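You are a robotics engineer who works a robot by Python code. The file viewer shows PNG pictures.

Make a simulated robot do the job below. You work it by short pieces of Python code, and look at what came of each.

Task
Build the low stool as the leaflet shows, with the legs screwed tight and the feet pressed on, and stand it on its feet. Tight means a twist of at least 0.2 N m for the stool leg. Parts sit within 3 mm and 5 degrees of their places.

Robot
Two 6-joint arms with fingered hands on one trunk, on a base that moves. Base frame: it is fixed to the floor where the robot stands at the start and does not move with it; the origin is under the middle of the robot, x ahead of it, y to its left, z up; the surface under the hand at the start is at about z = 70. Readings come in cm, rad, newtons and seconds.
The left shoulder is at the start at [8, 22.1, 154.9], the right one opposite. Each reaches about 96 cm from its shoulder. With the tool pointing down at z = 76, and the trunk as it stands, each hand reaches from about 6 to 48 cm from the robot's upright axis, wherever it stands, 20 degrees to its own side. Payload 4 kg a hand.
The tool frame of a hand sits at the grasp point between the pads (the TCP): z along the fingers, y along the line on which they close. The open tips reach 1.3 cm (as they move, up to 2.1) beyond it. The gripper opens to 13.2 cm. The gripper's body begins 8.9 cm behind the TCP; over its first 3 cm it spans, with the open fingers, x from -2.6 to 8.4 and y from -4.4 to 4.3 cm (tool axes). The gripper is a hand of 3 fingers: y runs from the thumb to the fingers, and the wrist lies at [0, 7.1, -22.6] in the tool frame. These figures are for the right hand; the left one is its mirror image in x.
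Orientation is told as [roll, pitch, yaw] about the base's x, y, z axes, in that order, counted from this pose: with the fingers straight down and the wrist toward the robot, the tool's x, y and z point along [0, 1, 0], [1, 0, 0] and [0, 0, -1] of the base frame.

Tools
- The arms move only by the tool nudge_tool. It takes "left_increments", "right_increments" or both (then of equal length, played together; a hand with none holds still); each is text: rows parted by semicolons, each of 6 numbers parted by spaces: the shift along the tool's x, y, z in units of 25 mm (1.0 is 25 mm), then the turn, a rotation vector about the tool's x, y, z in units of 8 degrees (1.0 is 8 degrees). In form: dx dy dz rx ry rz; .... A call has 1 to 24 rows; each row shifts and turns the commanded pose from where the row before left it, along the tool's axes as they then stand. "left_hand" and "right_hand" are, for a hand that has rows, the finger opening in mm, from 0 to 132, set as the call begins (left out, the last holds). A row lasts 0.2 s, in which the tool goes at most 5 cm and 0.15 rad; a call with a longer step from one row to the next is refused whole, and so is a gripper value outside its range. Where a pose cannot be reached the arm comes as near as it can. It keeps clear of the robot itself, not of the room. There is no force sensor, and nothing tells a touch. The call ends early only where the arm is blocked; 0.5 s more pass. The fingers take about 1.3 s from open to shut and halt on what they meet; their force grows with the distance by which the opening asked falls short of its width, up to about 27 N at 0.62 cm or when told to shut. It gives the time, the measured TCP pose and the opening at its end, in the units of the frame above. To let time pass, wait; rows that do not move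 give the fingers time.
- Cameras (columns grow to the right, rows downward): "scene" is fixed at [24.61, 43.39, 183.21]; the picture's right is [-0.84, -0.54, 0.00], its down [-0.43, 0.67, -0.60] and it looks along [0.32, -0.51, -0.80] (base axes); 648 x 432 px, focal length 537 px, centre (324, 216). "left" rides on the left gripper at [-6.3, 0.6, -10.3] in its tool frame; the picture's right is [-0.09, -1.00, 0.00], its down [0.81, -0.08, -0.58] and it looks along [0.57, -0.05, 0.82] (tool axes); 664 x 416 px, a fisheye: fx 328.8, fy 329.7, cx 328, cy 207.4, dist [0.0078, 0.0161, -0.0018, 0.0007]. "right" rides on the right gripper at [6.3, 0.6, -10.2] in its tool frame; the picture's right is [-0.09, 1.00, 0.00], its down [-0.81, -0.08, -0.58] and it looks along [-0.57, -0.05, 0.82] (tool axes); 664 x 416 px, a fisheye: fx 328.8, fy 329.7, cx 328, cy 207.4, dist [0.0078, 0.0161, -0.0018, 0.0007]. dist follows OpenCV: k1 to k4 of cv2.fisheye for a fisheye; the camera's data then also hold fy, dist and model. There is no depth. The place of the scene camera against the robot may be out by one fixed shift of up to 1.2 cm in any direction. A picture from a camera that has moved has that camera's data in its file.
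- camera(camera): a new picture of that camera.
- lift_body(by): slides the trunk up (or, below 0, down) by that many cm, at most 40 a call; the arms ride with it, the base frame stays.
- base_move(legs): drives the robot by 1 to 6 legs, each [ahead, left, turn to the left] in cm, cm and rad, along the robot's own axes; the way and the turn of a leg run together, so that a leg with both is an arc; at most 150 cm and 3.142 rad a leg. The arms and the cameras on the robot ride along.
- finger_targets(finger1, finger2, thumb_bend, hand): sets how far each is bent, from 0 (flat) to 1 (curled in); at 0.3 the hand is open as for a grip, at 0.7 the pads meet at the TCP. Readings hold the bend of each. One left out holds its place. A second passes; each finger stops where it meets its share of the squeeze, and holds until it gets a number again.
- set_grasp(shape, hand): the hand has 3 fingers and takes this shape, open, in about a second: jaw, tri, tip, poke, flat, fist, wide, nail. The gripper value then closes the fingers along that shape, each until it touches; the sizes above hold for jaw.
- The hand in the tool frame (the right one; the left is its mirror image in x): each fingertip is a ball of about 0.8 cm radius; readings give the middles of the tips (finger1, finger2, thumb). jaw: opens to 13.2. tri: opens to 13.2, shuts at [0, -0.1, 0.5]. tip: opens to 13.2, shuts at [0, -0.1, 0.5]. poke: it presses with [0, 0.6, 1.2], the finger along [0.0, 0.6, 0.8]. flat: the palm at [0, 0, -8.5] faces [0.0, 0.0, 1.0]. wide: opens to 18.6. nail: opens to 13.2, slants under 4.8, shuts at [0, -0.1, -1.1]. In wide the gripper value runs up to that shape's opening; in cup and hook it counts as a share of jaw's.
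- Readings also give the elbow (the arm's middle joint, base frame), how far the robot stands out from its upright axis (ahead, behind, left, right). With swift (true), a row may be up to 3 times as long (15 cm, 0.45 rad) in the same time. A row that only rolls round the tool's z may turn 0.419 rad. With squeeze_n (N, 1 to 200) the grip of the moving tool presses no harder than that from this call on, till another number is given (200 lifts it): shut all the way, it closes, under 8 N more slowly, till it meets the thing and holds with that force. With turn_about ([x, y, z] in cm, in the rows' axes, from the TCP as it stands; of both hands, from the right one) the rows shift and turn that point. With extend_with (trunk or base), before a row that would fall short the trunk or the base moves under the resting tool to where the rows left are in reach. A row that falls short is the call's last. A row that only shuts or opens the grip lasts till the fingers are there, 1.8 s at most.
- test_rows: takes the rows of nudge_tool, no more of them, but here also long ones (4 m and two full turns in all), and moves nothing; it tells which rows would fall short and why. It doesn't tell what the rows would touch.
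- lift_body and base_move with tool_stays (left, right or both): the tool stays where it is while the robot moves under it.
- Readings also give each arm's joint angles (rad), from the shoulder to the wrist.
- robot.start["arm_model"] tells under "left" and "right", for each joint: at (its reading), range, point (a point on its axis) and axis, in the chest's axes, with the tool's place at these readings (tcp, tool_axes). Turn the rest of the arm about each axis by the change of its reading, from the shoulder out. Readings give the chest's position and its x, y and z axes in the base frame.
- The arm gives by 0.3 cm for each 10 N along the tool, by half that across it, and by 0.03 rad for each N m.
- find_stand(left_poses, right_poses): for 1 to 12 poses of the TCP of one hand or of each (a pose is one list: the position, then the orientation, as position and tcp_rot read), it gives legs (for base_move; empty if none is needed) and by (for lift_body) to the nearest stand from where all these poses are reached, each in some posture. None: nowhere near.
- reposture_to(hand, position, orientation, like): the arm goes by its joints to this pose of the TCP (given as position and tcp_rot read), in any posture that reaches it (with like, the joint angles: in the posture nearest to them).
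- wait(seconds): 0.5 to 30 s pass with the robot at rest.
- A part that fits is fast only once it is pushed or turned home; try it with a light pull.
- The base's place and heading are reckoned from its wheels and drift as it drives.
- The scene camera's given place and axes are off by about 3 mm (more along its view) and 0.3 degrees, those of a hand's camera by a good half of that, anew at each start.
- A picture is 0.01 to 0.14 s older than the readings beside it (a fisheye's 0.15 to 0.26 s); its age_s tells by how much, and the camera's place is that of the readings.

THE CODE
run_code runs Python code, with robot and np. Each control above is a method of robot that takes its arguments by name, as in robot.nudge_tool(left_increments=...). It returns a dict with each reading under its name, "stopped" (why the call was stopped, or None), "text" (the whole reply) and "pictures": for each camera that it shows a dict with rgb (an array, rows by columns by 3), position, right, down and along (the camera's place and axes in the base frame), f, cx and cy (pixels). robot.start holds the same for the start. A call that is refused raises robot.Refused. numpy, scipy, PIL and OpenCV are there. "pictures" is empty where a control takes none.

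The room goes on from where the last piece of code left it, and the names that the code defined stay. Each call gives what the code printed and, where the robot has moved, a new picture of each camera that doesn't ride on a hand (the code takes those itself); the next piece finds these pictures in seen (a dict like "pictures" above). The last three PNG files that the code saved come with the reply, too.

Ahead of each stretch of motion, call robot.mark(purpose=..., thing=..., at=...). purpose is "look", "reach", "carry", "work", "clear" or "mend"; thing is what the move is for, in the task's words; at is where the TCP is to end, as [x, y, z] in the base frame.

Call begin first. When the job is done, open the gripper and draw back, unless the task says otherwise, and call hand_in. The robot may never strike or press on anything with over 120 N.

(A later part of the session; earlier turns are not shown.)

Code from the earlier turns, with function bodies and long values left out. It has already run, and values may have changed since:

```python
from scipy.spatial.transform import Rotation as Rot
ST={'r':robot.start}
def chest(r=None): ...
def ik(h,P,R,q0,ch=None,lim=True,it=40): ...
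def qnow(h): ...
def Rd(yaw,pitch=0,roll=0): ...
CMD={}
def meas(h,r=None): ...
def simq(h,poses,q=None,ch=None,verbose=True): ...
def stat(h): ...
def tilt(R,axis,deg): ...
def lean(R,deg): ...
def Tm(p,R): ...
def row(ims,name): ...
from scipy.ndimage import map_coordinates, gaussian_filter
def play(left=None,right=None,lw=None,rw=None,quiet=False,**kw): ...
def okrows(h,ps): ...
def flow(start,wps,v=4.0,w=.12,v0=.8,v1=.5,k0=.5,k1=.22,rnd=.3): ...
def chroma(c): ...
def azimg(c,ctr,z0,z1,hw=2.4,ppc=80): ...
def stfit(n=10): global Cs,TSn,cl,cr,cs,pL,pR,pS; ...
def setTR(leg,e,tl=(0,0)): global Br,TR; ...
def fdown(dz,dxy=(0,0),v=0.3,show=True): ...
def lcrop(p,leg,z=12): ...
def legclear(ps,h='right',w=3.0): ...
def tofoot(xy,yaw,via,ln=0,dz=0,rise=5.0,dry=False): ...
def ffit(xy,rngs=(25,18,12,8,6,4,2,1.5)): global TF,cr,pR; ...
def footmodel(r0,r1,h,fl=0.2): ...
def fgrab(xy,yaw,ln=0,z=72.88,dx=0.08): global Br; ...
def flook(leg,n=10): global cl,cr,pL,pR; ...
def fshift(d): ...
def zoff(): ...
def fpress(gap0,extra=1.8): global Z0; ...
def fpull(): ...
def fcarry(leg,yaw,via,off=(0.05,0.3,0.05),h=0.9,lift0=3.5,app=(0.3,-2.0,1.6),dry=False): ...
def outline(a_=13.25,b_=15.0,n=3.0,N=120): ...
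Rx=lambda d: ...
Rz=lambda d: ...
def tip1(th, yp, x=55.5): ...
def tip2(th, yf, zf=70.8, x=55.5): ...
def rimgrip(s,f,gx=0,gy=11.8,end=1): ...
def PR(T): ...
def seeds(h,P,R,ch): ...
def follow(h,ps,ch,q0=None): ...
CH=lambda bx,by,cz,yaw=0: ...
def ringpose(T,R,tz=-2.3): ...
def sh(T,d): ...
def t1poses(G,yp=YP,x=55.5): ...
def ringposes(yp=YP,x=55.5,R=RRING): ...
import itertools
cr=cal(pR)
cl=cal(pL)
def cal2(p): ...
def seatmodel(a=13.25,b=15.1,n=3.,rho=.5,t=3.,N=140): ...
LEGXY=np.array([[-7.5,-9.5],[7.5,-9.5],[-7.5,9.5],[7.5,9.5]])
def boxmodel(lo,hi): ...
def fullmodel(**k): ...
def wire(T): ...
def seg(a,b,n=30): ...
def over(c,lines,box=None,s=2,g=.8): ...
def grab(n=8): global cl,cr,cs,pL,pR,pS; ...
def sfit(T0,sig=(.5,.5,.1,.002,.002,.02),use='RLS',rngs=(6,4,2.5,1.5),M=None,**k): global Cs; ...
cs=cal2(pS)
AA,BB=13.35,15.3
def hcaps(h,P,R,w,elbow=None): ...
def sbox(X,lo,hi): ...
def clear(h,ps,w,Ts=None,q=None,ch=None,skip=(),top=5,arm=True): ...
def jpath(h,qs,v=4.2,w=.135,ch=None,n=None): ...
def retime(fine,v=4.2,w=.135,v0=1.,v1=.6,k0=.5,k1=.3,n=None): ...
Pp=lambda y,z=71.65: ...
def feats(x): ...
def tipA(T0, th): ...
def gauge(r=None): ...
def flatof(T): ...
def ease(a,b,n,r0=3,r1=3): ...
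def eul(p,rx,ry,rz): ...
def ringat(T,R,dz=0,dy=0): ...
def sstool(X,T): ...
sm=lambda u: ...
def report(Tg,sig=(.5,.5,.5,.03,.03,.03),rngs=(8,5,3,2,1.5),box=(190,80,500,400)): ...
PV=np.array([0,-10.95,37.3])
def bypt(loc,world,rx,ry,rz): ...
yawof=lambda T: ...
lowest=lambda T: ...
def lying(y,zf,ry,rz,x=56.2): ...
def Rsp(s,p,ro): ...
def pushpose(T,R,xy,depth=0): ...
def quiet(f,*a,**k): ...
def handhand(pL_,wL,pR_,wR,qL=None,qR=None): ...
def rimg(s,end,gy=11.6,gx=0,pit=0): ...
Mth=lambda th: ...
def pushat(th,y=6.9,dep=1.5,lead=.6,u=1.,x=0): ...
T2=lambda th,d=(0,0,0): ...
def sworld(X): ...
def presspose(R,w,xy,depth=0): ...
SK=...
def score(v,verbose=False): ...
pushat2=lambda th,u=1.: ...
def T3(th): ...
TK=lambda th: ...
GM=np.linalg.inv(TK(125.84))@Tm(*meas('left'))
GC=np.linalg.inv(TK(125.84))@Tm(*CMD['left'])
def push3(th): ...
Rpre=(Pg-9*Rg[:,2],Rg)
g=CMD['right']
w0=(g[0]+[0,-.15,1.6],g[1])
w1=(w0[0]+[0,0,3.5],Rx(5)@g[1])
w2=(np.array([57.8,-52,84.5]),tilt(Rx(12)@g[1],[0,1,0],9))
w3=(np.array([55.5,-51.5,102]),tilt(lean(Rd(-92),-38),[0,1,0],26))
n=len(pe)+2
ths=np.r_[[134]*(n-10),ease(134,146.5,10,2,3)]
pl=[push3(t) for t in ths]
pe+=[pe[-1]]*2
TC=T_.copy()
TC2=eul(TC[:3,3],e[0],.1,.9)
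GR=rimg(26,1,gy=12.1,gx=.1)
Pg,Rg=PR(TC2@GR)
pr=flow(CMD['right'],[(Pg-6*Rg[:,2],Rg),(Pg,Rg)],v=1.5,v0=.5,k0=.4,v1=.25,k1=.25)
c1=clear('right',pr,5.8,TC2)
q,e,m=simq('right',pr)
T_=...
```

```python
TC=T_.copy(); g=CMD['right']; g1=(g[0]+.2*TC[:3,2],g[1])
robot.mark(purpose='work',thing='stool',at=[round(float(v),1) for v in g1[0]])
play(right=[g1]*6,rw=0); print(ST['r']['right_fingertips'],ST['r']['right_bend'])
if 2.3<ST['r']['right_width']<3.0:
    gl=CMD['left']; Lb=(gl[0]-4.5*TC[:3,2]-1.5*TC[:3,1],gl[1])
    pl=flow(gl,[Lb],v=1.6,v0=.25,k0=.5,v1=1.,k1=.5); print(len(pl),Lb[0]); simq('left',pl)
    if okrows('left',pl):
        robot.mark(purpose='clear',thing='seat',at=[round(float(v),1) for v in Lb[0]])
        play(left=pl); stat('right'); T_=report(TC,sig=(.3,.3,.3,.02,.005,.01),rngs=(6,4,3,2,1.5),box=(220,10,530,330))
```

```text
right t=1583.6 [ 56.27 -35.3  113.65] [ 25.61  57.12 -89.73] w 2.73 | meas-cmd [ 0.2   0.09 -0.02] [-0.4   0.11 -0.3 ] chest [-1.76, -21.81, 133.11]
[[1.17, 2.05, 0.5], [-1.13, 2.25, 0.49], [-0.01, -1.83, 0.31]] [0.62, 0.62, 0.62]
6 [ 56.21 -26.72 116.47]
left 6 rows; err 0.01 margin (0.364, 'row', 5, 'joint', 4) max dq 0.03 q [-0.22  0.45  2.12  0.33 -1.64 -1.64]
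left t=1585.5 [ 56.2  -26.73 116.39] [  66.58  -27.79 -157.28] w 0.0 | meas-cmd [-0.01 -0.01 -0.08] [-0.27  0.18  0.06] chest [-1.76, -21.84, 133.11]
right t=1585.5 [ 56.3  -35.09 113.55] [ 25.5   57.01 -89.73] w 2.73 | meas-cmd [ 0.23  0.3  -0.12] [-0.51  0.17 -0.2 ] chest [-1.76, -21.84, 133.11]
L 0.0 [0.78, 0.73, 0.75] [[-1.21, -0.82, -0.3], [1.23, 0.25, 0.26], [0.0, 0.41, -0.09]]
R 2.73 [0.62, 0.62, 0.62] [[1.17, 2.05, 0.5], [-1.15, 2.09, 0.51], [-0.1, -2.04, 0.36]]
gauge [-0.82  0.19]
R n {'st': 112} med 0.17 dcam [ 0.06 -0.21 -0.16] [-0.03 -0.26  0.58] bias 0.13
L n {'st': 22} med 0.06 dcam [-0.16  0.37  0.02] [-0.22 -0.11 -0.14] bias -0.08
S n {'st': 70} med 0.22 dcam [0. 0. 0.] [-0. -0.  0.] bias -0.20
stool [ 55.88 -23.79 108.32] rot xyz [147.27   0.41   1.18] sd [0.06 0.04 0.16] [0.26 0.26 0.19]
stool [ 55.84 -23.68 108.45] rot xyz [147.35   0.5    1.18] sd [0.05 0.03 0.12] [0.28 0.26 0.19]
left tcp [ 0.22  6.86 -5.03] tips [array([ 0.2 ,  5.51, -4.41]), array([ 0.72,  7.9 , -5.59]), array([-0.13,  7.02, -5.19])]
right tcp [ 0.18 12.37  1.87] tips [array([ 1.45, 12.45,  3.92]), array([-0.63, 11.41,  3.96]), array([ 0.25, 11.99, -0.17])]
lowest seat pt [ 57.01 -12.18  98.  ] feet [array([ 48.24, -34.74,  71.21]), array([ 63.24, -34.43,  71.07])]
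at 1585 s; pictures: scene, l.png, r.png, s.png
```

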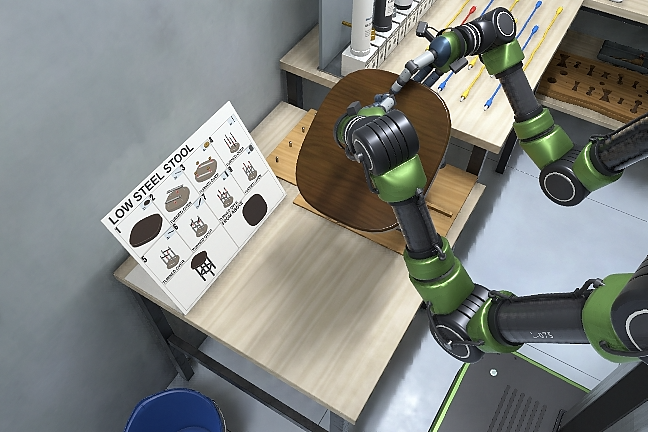

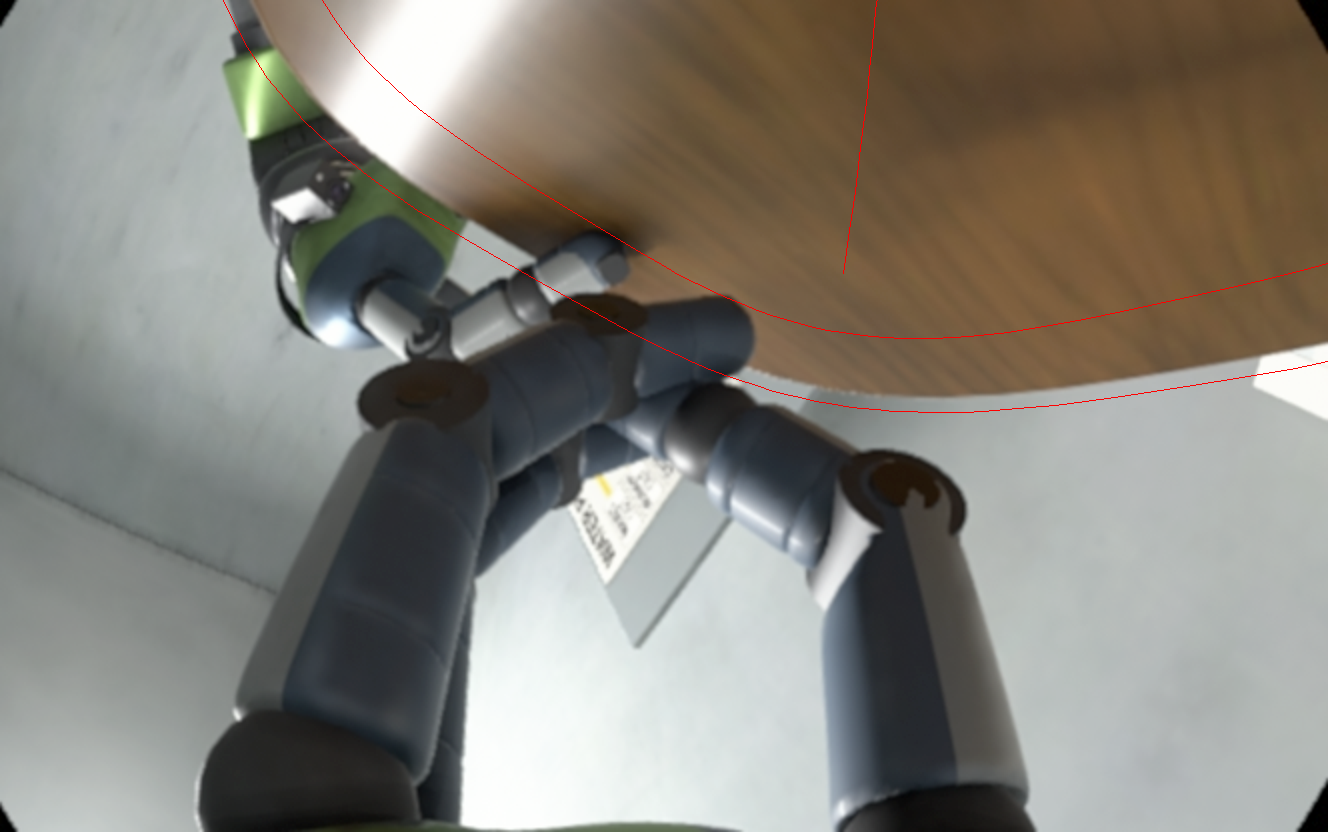

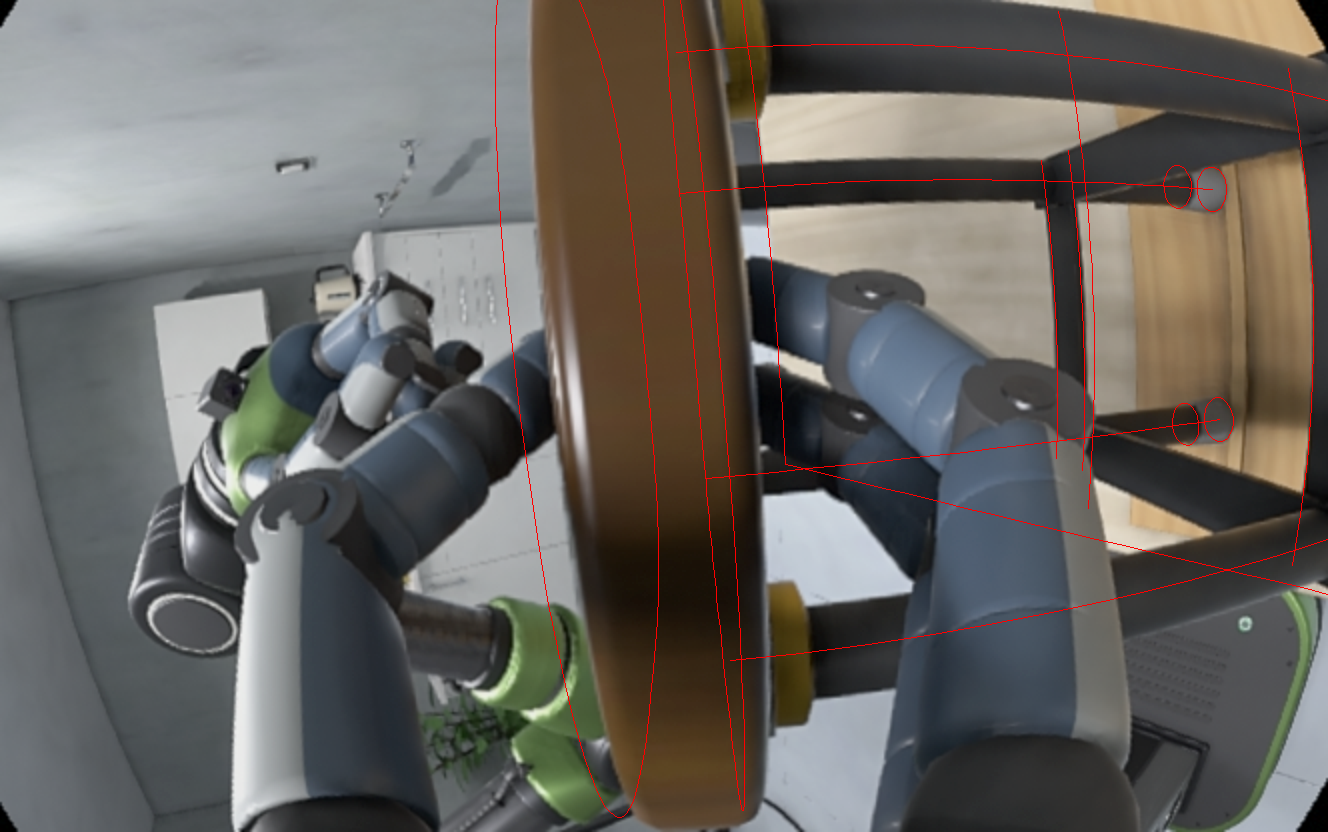

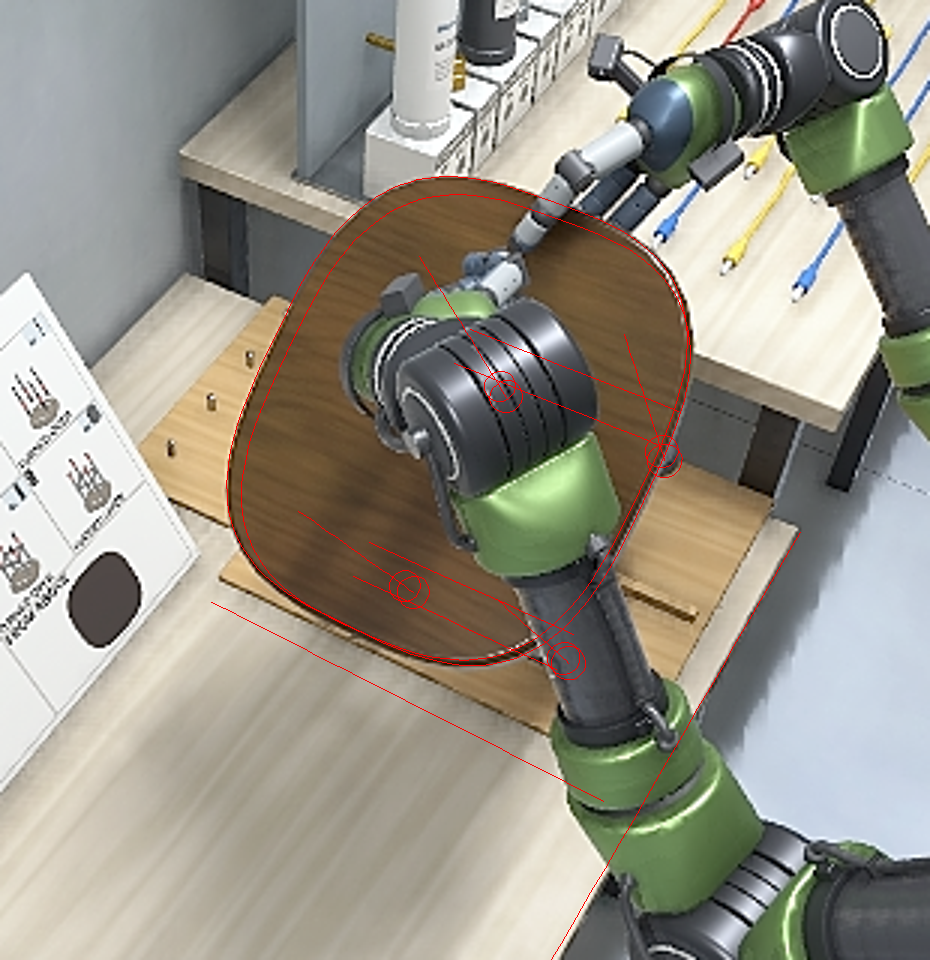

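```python
e=Rot.from_matrix(T_[:3,:3]).as_euler('xyz',degrees=True); TC=eul(T_[:3,3]+.45*T_[:3,2],e[0],.2,1.0); PVc=np.array([0,-10.5,36.95]); pc=(TC@np.r_[PVc,1])[:3]; print(pc)
th0=e[0]
def T4(th): 
    a=sm((th-th0)/14); return bypt(PVc,[pc[0],pc[1]+(-34.4-pc[1])*a-.45*np.radians(max(th-165,0)),pc[2]+(71.25-pc[2])*a],th,.2*(1-a),1.0)
GRc=np.linalg.inv(TC)@Tm(*CMD['right']); TUP=T4(180); print(TUP[:3,3],(TUP@GRc)[:3,3])
ths=np.r_[ease(th0,178.3,16,3,6),178.9,179.5,180.1]; pr=[PR(T4(t)@GRc) for t in ths]; simq('right',pr); clear('right',pr,2.7,[T4(t) for t in ths],skip=[('seat','tip')])
GLt=rimg(32,-1,gy=11.6); Pg,Rg=PR(TUP@GLt); Lpre=(Pg-9*Rg[:,2],Rg); qLp,e_=ik('left',*Lpre,[-.2,.1,1.7,2.28,-.9,1.27],None,lim=False); print(Lpre[0],qLp,e_)
q0=qnow('left'); c,C=chest(); best=[]
for d1,d2,d3 in itertools.product((.1,.3),(-.15,.05),(-.15,0,.15)):
    qv=(q0+qLp)/2+[d1,d2,d3,0,0,0]; fine=jpath('left',[q0,qv,qLp]); p_=retime(fine,w=.14,v0=1.5,v1=.8,k1=.4); n=len(p_); TT=[T4(t) for t in ths]+[TUP]*n
    best.append((quiet(clear,'left',p_,6,TT[:n]),quiet(simq,'left',p_)[2],n,round(float(np.linalg.norm(np.diff([p for p,R in p_],axis=0),axis=1).sum()),1),(d1,d2,d3),p_))
for b in best: print(b[:5])
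```

```text
[ 55.91 -35.02  71.3 ]
[ 56.09 -45.02 108.2 ] [ 56.32 -57.69 106.72]
right 19 rows; err 0.01 margin (0.292, 'row', 18, 'joint', 4) max dq 0.07 q [ 0.7   0.43  1.22  2.3  -1.71  1.8 ]
right clear: [('seat', (1.4, 'thmid', 18)), ('legs', (4.0, 'f2mid', 18)), ('bars', (4.2, 'f1tip', 18)), ('t2', (8.8, 'wrist', 18)), ('rails', (15.9, 'fore', 0))]
[ 50.74 -25.49 106.82] [-0.21 -0.12  1.93  2.31 -0.83  1.21] 2.5376842045520197e-05
(-2.4, 0.371, 35, 23.5, (0.1, -0.15, -0.15))
(-0.7, 0.371, 35, 19.2, (0.1, -0.15, 0))
(3.5, 0.373, 35, 23.8, (0.1, -0.15, 0.15))
(2.7, 0.371, 35, 25.5, (0.1, 0.05, -0.15))
(3.5, 0.373, 35, 31.2, (0.1, 0.05, 0))
(3.4, 0.373, 36, 39.3, (0.1, 0.05, 0.15))
(-0.8, 0.369, 36, 37.1, (0.3, -0.15, -0.15))
(2.8, 0.371, 36, 33.8, (0.3, -0.15, 0))
(3.5, 0.371, 36, 34.6, (0.3, -0.15, 0.15))
(3.5, 0.371, 36, 41.5, (0.3, 0.05, -0.15))
(3.5, 0.371, 36, 43.7, (0.3, 0.05, 0))
(3.5, 0.373, 36, 47.5, (0.3, 0.05, 0.15))
at 1585 s; pictures: none, as the robot has not moved
```

```python
qv=(q0+qLp)/2+[.1,-.15,.15,0,0,0]; fineL=jpath('left',[q0,qv,qLp]); K=212
pl=retime(fineL[:K+1],w=.14,v0=1.5,v1=2,k1=.6); print(len(pl),np.array([p for p,R in pl]).T)
n=max(len(pl),len(pr)); TT=[T4(t) for t in ths]+[TUP]*9
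c1=min(clear('left',pl,6.2,[TT[max(0,i-k)] for i in range(n)]) for k in (0,2))
if c1>1.5 and n<=24 and okrows('left',pl) and okrows('right',pr):
    robot.mark(purpose='work',thing='stool',at=[round(float(v),1) for v in pr[-1][0]])
    play(left=pl,right=pr,lw=62); T_=report(TUP,sig=(.5,.5,.5,.03,.01,.02),rngs=(10,6,4,3,2,1.5),box=(260,0,570,320))
```

```text
17 [[ 55.3   54.7   54.03  53.42  52.87  52.41  52.05  51.78  51.57  51.45  51.4   51.4   51.45  51.54  51.66  51.78  51.88]
 [-26.74 -27.   -27.19 -27.27 -27.22 -27.06 -26.82 -26.48 -26.03 -25.54 -25.05 -24.49 -23.92 -23.35 -22.81 -22.36 -22.08]
 [116.67 116.69 116.79 116.98 117.23 117.52 117.82 118.13 118.44 118.72 118.94 119.16 119.33 119.48 119.6  119.68 119.65]]
left clear: [('seat', (3.6, 'thtip', 1)), ('legs', (7.1, 'thprox', 8)), ('bars', (7.1, 'thprox', 8)), ('rails', (27.0, 'thtip', 0)), ('table', (27.8, 'fore', 2))]
left clear: [('seat', (2.9, 'thmid', 3)), ('legs', (7.0, 'thprox', 9)), ('bars', (7.0, 'thprox', 8)), ('rails', (26.5, 'thmid', 3)), ('table', (27.8, 'fore', 2))]
left t=1590.8 [ 51.65 -22.02 119.59] [-123.76  -28.82   66.69] w 6.16 | meas-cmd [-0.23  0.06 -0.06] [-0.07  0.04  0.06] chest [-2.05, -22.32, 133.11]
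right t=1590.8 [ 56.06 -58.5  106.82] [-172.57   89.21   72.19] w 2.9 | meas-cmd [-0.26 -0.75  0.14] [ 0.48 -0.21 -0.09] chest [-2.05, -22.32, 133.11]
L 6.16 [0.51, 0.52, 0.51] [[-1.19, 3.88, 0.44], [1.24, 3.78, 0.58], [-0.02, -3.94, 0.36]]
R 2.9 [0.63, 0.63, 0.61] [[1.17, 2.03, 0.4], [-1.25, 1.99, 0.44], [-0.01, -2.09, 0.18]]
gauge [ 2.2 -1.9]
R n {'st': 103} med 0.23 dcam [ 0.04  0.67 -0.59] [-0.36 -5.32 -1.78] bias 0.17
L n {'st': 34} med 0.17 dcam [-0.1  -0.37  0.02] [ 0.23 -0.1  -0.06] bias -0.49
S n {'st': 116} med 0.20 dcam [-0.  0.  0.] [-0. -0. -0.] bias -0.38
stool [ 55.37 -45.3  109.57] rot xyz [-178.28   -0.88    0.76] sd [0.05 0.15 0.12] [0.23 0.1  0.15]
stool [ 55.48 -45.93 109.33] rot xyz [-177.49   -0.96    0.72] sd [0.04 0.13 0.1 ] [0.12 0.08 0.15]
left tcp [ -3.36 -24.38  -9.26] tips [array([ -2.44, -27.19, -12.07]), array([ -0.79, -27.29, -10.29]), array([ -4.58, -20.94,  -7.72])]
right tcp [ 0.38 12.68  1.97] tips [array([ 1.58, 12.89,  4.01]), array([-0.58, 11.8 ,  3.97]), array([ 0.47, 12.45, -0.12])]
lowest seat pt [ 48.49 -60.33 105.98] feet [array([ 48.45, -33.44,  72.43]), array([ 63.44, -33.26,  72.68])]
at 1591 s; pictures: scene, l.png, r.png, s.png
```

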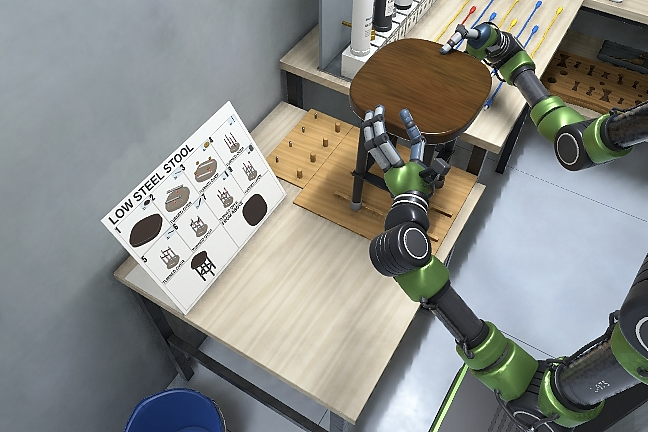

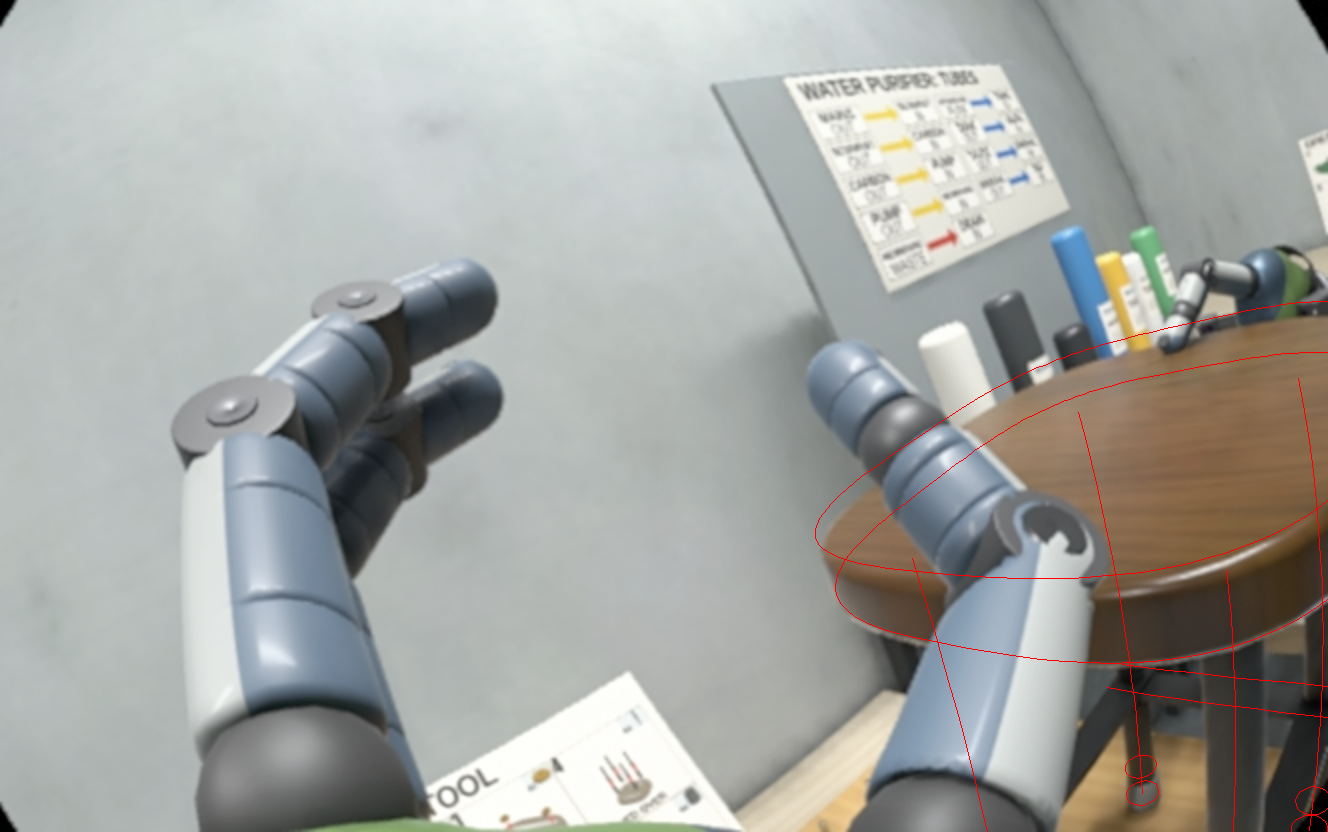

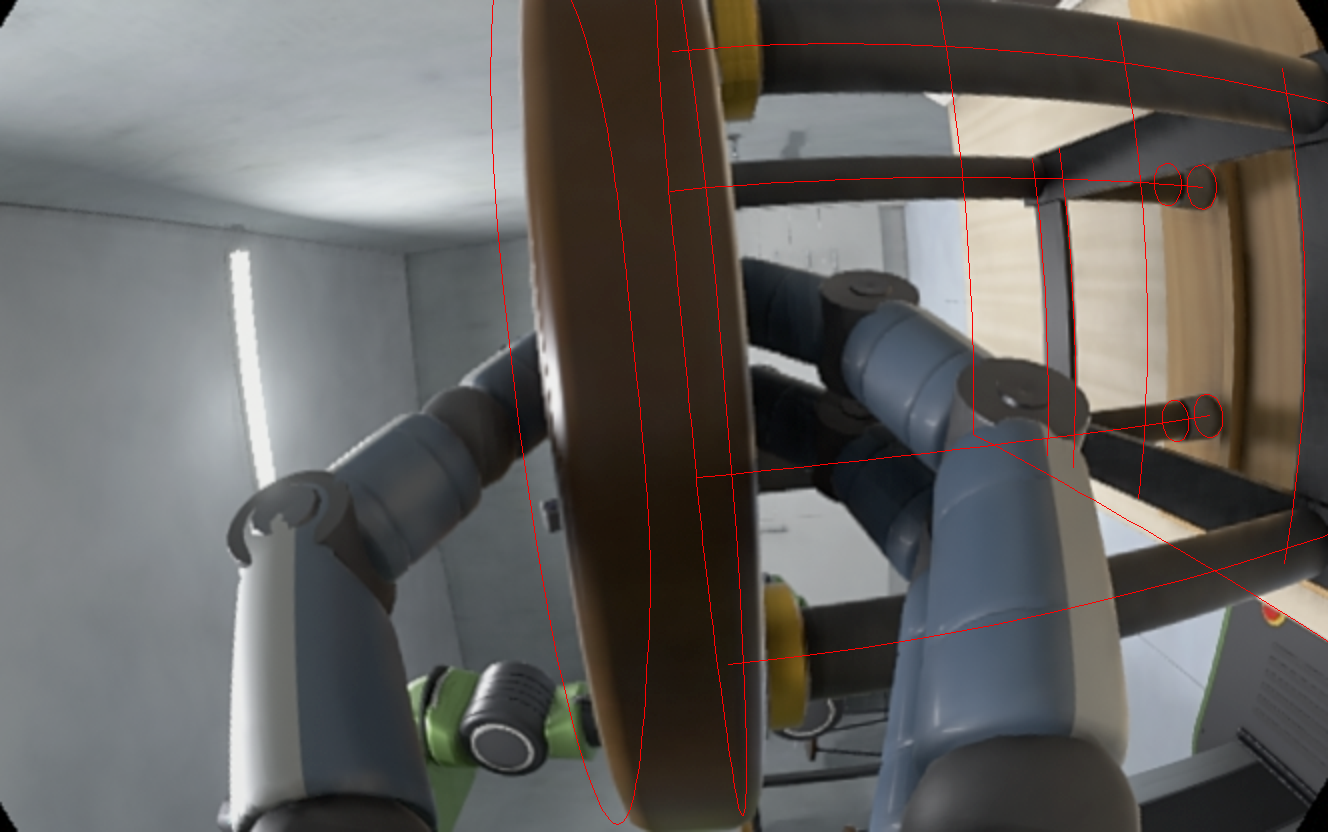

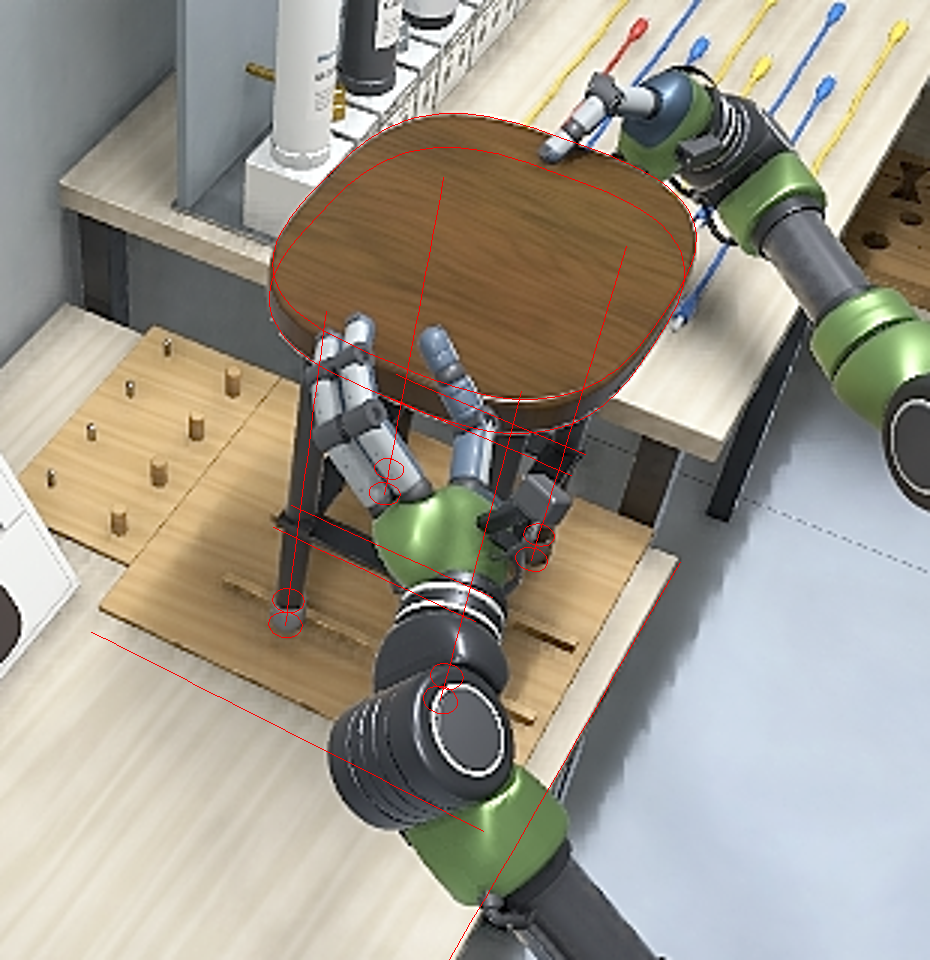

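```python
print(ST['r']['right_elbow'],ST['r']['left_elbow'],ST['r']['chest axes'])
FULL=fullmodel(a=AA,b=BB,rho=.4,t=2.8)
for th,dy,dz in ((180,0,0),(181.5,-1,.5),(183.3,-2.1,.6)):
    T_=eul(TUP[:3,3]+[-.3,dy,dz],th,0,1); T_=sfit(T_,sig=(.5,.5,.5,.02,.01,.02),rngs=(3,2.5,2,1.5)); print([(T_@[x,y,37.4,1])[:3] for x,y in LEGXY])
row([over(cs,[],(330,170,460,260),10)],'s.png'); row([over(cr,[],(560,60,664,250),6,.5),over(cl,[],(540,320,664,416),8,.5)],'r.png')
```

```text
[20.04, -56.34, 100.28] [9.36, -0.01, 95.67] [[1.0, -0.0008, -0.0002], [0.0008, 1.0, 0.0031], [0.0002, -0.0031, 1.0]]
R n {'st': 107} med 0.19 dcam [ 0.2  -0.16  0.23] [-0.14 -0.34 -0.02] bias 0.18
L n {'st': 49} med 0.16 dcam [-0.11 -0.28 -0.1 ] [-0.07 -0.09 -0.02] bias -0.40
S n {'st': 131} med 0.17 dcam [ 0. -0.  0.] [0. 0. 0.] bias -0.10
stool [ 55.52 -46.04 109.14] rot xyz [-177.88   -1.13    0.68] sd [0.04 0.11 0.1 ] [0.11 0.08 0.13]
[array([ 48.62, -35.24,  71.98]), array([ 63.61, -35.06,  72.27]), array([ 48.86, -54.23,  71.28]), array([ 63.85, -54.05,  71.57])]
R n {'st': 123} med 0.17 dcam [-0.2  -0.14  0.13] [-0.14 -0.22 -0.06] bias 0.14
L n {'st': 56} med 0.20 dcam [-0.04 -0.25 -0.06] [ 0.   -0.01  0.09] bias -0.41
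S n {'st': 129} med 0.19 dcam [0. 0. 0.] [-0.  0.  0.] bias -0.03
stool [ 55.56 -46.17 109.02] rot xyz [-177.86   -1.15    0.66] sd [0.03 0.1  0.08] [0.11 0.08 0.12]
[array([ 48.68, -35.36,  71.86]), array([ 63.67, -35.19,  72.16]), array([ 48.91, -54.34,  71.15]), array([ 63.91, -54.17,  71.45])]
R n {'st': 124} med 0.17 dcam [-0.19 -0.14  0.12] [-0.15 -0.25 -0.06] bias 0.14
L n {'st': 53} med 0.20 dcam [-0.03 -0.24 -0.05] [-0.   -0.03  0.09] bias -0.37
S n {'st': 129} med 0.16 dcam [0. 0. 0.] [-0.  0.  0.] bias -0.02
stool [ 55.56 -46.18 109.02] rot xyz [-177.84   -1.15    0.67] sd [0.03 0.1  0.08] [0.11 0.08 0.12]
[array([ 48.68, -35.36,  71.86]), array([ 63.67, -35.18,  72.16]), array([ 48.91, -54.34,  71.15]), array([ 63.91, -54.17,  71.45])]
at 1591 s; pictures: s.png, r.png
```

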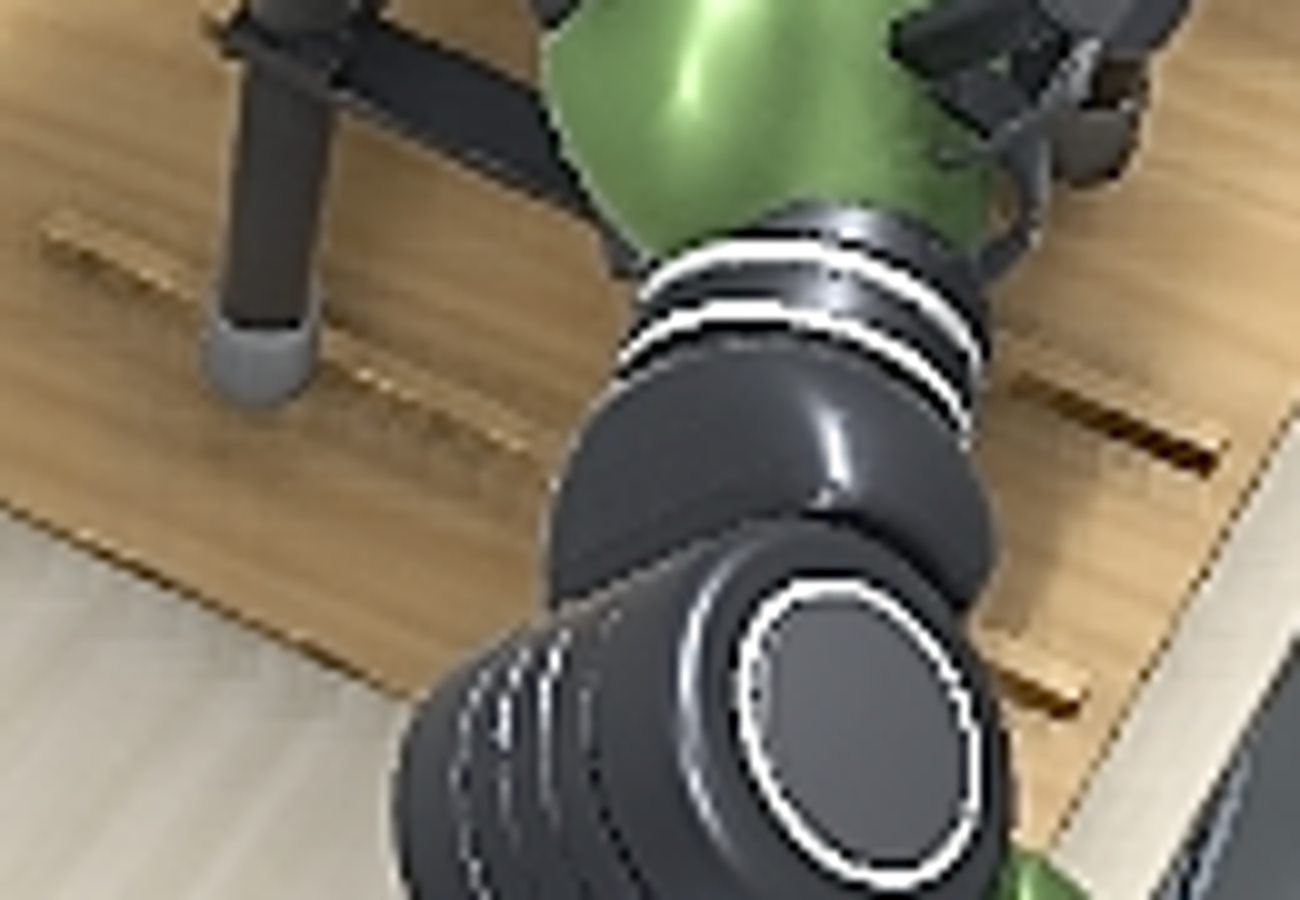

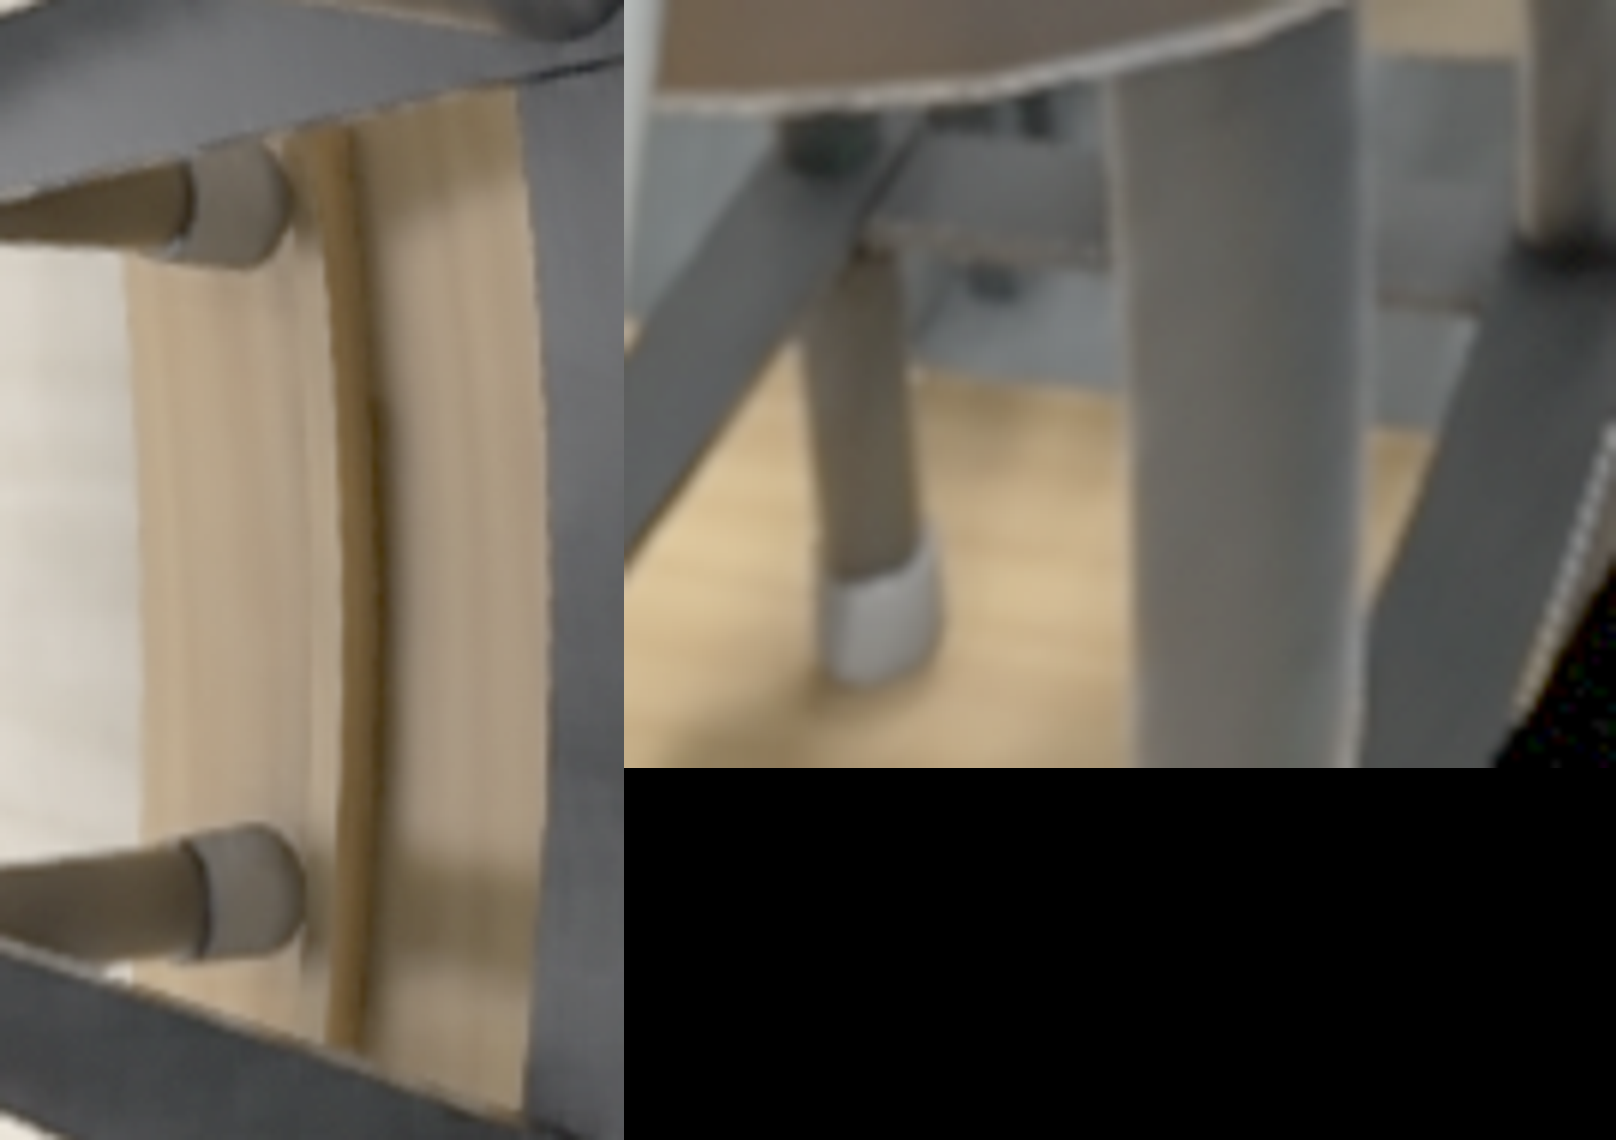

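```python
TU=T_.copy(); TU[:3,3]+=.35*TU[:3,2]; TUl=eul(TU[:3,3],180,0,.7)
GLt=rimg(32,-1,gy=11.5); Pg=(TU@GLt)[:3,3]; Rg=(TUl@GLt)[:3,:3]; Lpre=(Pg-9*Rg[:,2],Rg); qLp2,e_=ik('left',*Lpre,qLp,None,lim=False); print(Pg,qLp2)
tail=fineL[K:]; d=Lpre[0]-tail[-1][0]; dR=Rot.from_matrix(Rg@tail[-1][1].T).as_rotvec()
tail=[(p+d*u,Rot.from_rotvec(dR*u).as_matrix()@R) for (p,R),u in zip(tail,sm(np.linspace(0,1,len(tail))))]
# round the corner into the straight way in
ln=[(Lpre[0]+Rg[:,2]*s,Rg) for s in np.linspace(0,9,60)[1:]]; allp=tail+ln; P_=np.array([p for p,R in allp]); Ps=gaussian_filter(P_,(9,0),mode='nearest'); wgt=np.exp(-((np.arange(len(P_))-len(tail))/30.)**2)[:,None]; P_=P_*(1-wgt)+Ps*wgt
pl=retime([(p,R) for p,(_,R) in zip(P_,allp)],v=3.2,w=.14,v0=1.6,k0=.6,v1=.3,k1=.3); pl[-1]=(Pg,Rg); print(len(pl)); print(np.array([p for p,R in pl]).T)
c1=clear('left',pl,6.1,TU); q,e,m=simq('left',pl)
if c1>1.1 and m>.1 and okrows('left',pl):
    robot.mark(purpose='reach',thing='seat',at=[round(float(v),1) for v in Pg])
    play(left=pl); stat('right'); T_=report(T_,sig=(.5,.5,.5,.02,.01,.02),rngs=(4,3,2,1.5),box=(260,0,570,320)); print([(T_@[x,y,37.4,1])[:3] for x,y in LEGXY])
```

```text
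[ 55.21 -34.24 107.74] [-0.23 -0.12  1.95  2.31 -0.8   1.22]
25
[[ 52.01  52.19  52.34  52.5   52.62  52.7   52.74  52.72  52.64  52.5   52.33  52.08  51.79  51.46  51.13  50.79  50.72  51.68  52.74  53.48  54.05  54.46  54.79  55.04  55.21]
 [-21.81 -21.55 -21.39 -21.33 -21.37 -21.51 -21.73 -22.04 -22.41 -22.86 -23.31 -23.84 -24.41 -24.99 -25.51 -26.1  -26.78 -28.73 -30.39 -31.55 -32.44 -33.08 -33.59 -33.98 -34.24]
 [119.51 119.16 118.7  118.07 117.37 116.52 115.66 114.76 113.83 112.9  112.06 111.17 110.33 109.56 108.93 108.34 107.95 107.74 107.74 107.74 107.74 107.74 107.74 107.74 107.74]]
left clear: [('seat', (1.5, 'f1tip', 23)), ('legs', (3.3, 'f1tip', 20)), ('bars', (3.5, 'f1tip', 19)), ('rails', (15.4, 'f1prox', 24)), ('table', (24.4, 'fore', 24))]
left 25 rows; err 0.01 margin (0.394, 'row', 0, 'joint', 2) max dq 0.09 q [-0.39  0.07  1.75  2.39 -0.7   1.04]
left t=1597.5 [ 55.04 -34.25 107.82] [ 33.52  89.95 156.3 ] w 6.16 | meas-cmd [-0.17 -0.01  0.08] [0.02 0.04 0.08] chest [-1.66, -21.89, 133.13]
right t=1597.5 [ 56.66 -57.34 106.64] [-116.88   89.9   128.23] w 2.81 | meas-cmd [ 0.34  0.41 -0.04] [-0.19  0.09  0.25] chest [-1.66, -21.89, 133.13]
L 6.16 [0.51, 0.52, 0.51] [[-1.19, 3.88, 0.44], [1.24, 3.78, 0.58], [-0.02, -3.94, 0.36]]
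R 2.81 [0.63, 0.63, 0.62] [[1.17, 2.03, 0.4], [-1.23, 2.07, 0.46], [0.01, -1.99, 0.39]]
gauge [-1.36  0.8 ]
R n {'st': 89} med 0.14 dcam [ 0.   -0.01  0.26] [-0.02  0.04 -0.32] bias 0.08
L n {'st': 34} med 0.24 dcam [-0.55 -0.18 -1.56] [-0.04  2.85 -0.84] bias 0.62
S n {'st': 113} med 0.21 dcam [ 0. -0. -0.] [0. 0. 0.] bias -0.15
stool [ 55.98 -44.85 108.88] rot xyz [-179.48   -0.59    0.87] sd [0.05 0.15 0.13] [0.25 0.1  0.15]
stool [ 56.14 -44.63 108.39] rot xyz [179.99  -0.26   1.24] sd [0.03 0.09 0.08] [0.11 0.07 0.14]
left tcp [ -0.88 -10.4    0.57] tips [array([  0.35, -10.65,   4.45]), array([-1.65, -9.26,  4.34]), array([ -0.65, -10.11,  -3.37])]
right tcp [ 0.24 12.71  1.76] tips [array([ 1.45, 12.87,  3.79]), array([-0.68, 11.76,  3.82]), array([ 0.43, 12.37, -0.23])]
lowest seat pt [ 42.79 -41.22 105.73] feet [array([ 48.57, -33.85,  71.06]), array([ 63.57, -33.53,  71.12])]
[array([ 48.6 , -35.3 ,  70.96]), array([ 63.6 , -34.98,  71.02]), array([ 49.02, -54.3 ,  70.96]), array([ 64.01, -53.97,  71.03])]
at 1598 s; pictures: scene, l.png, r.png, s.png
```

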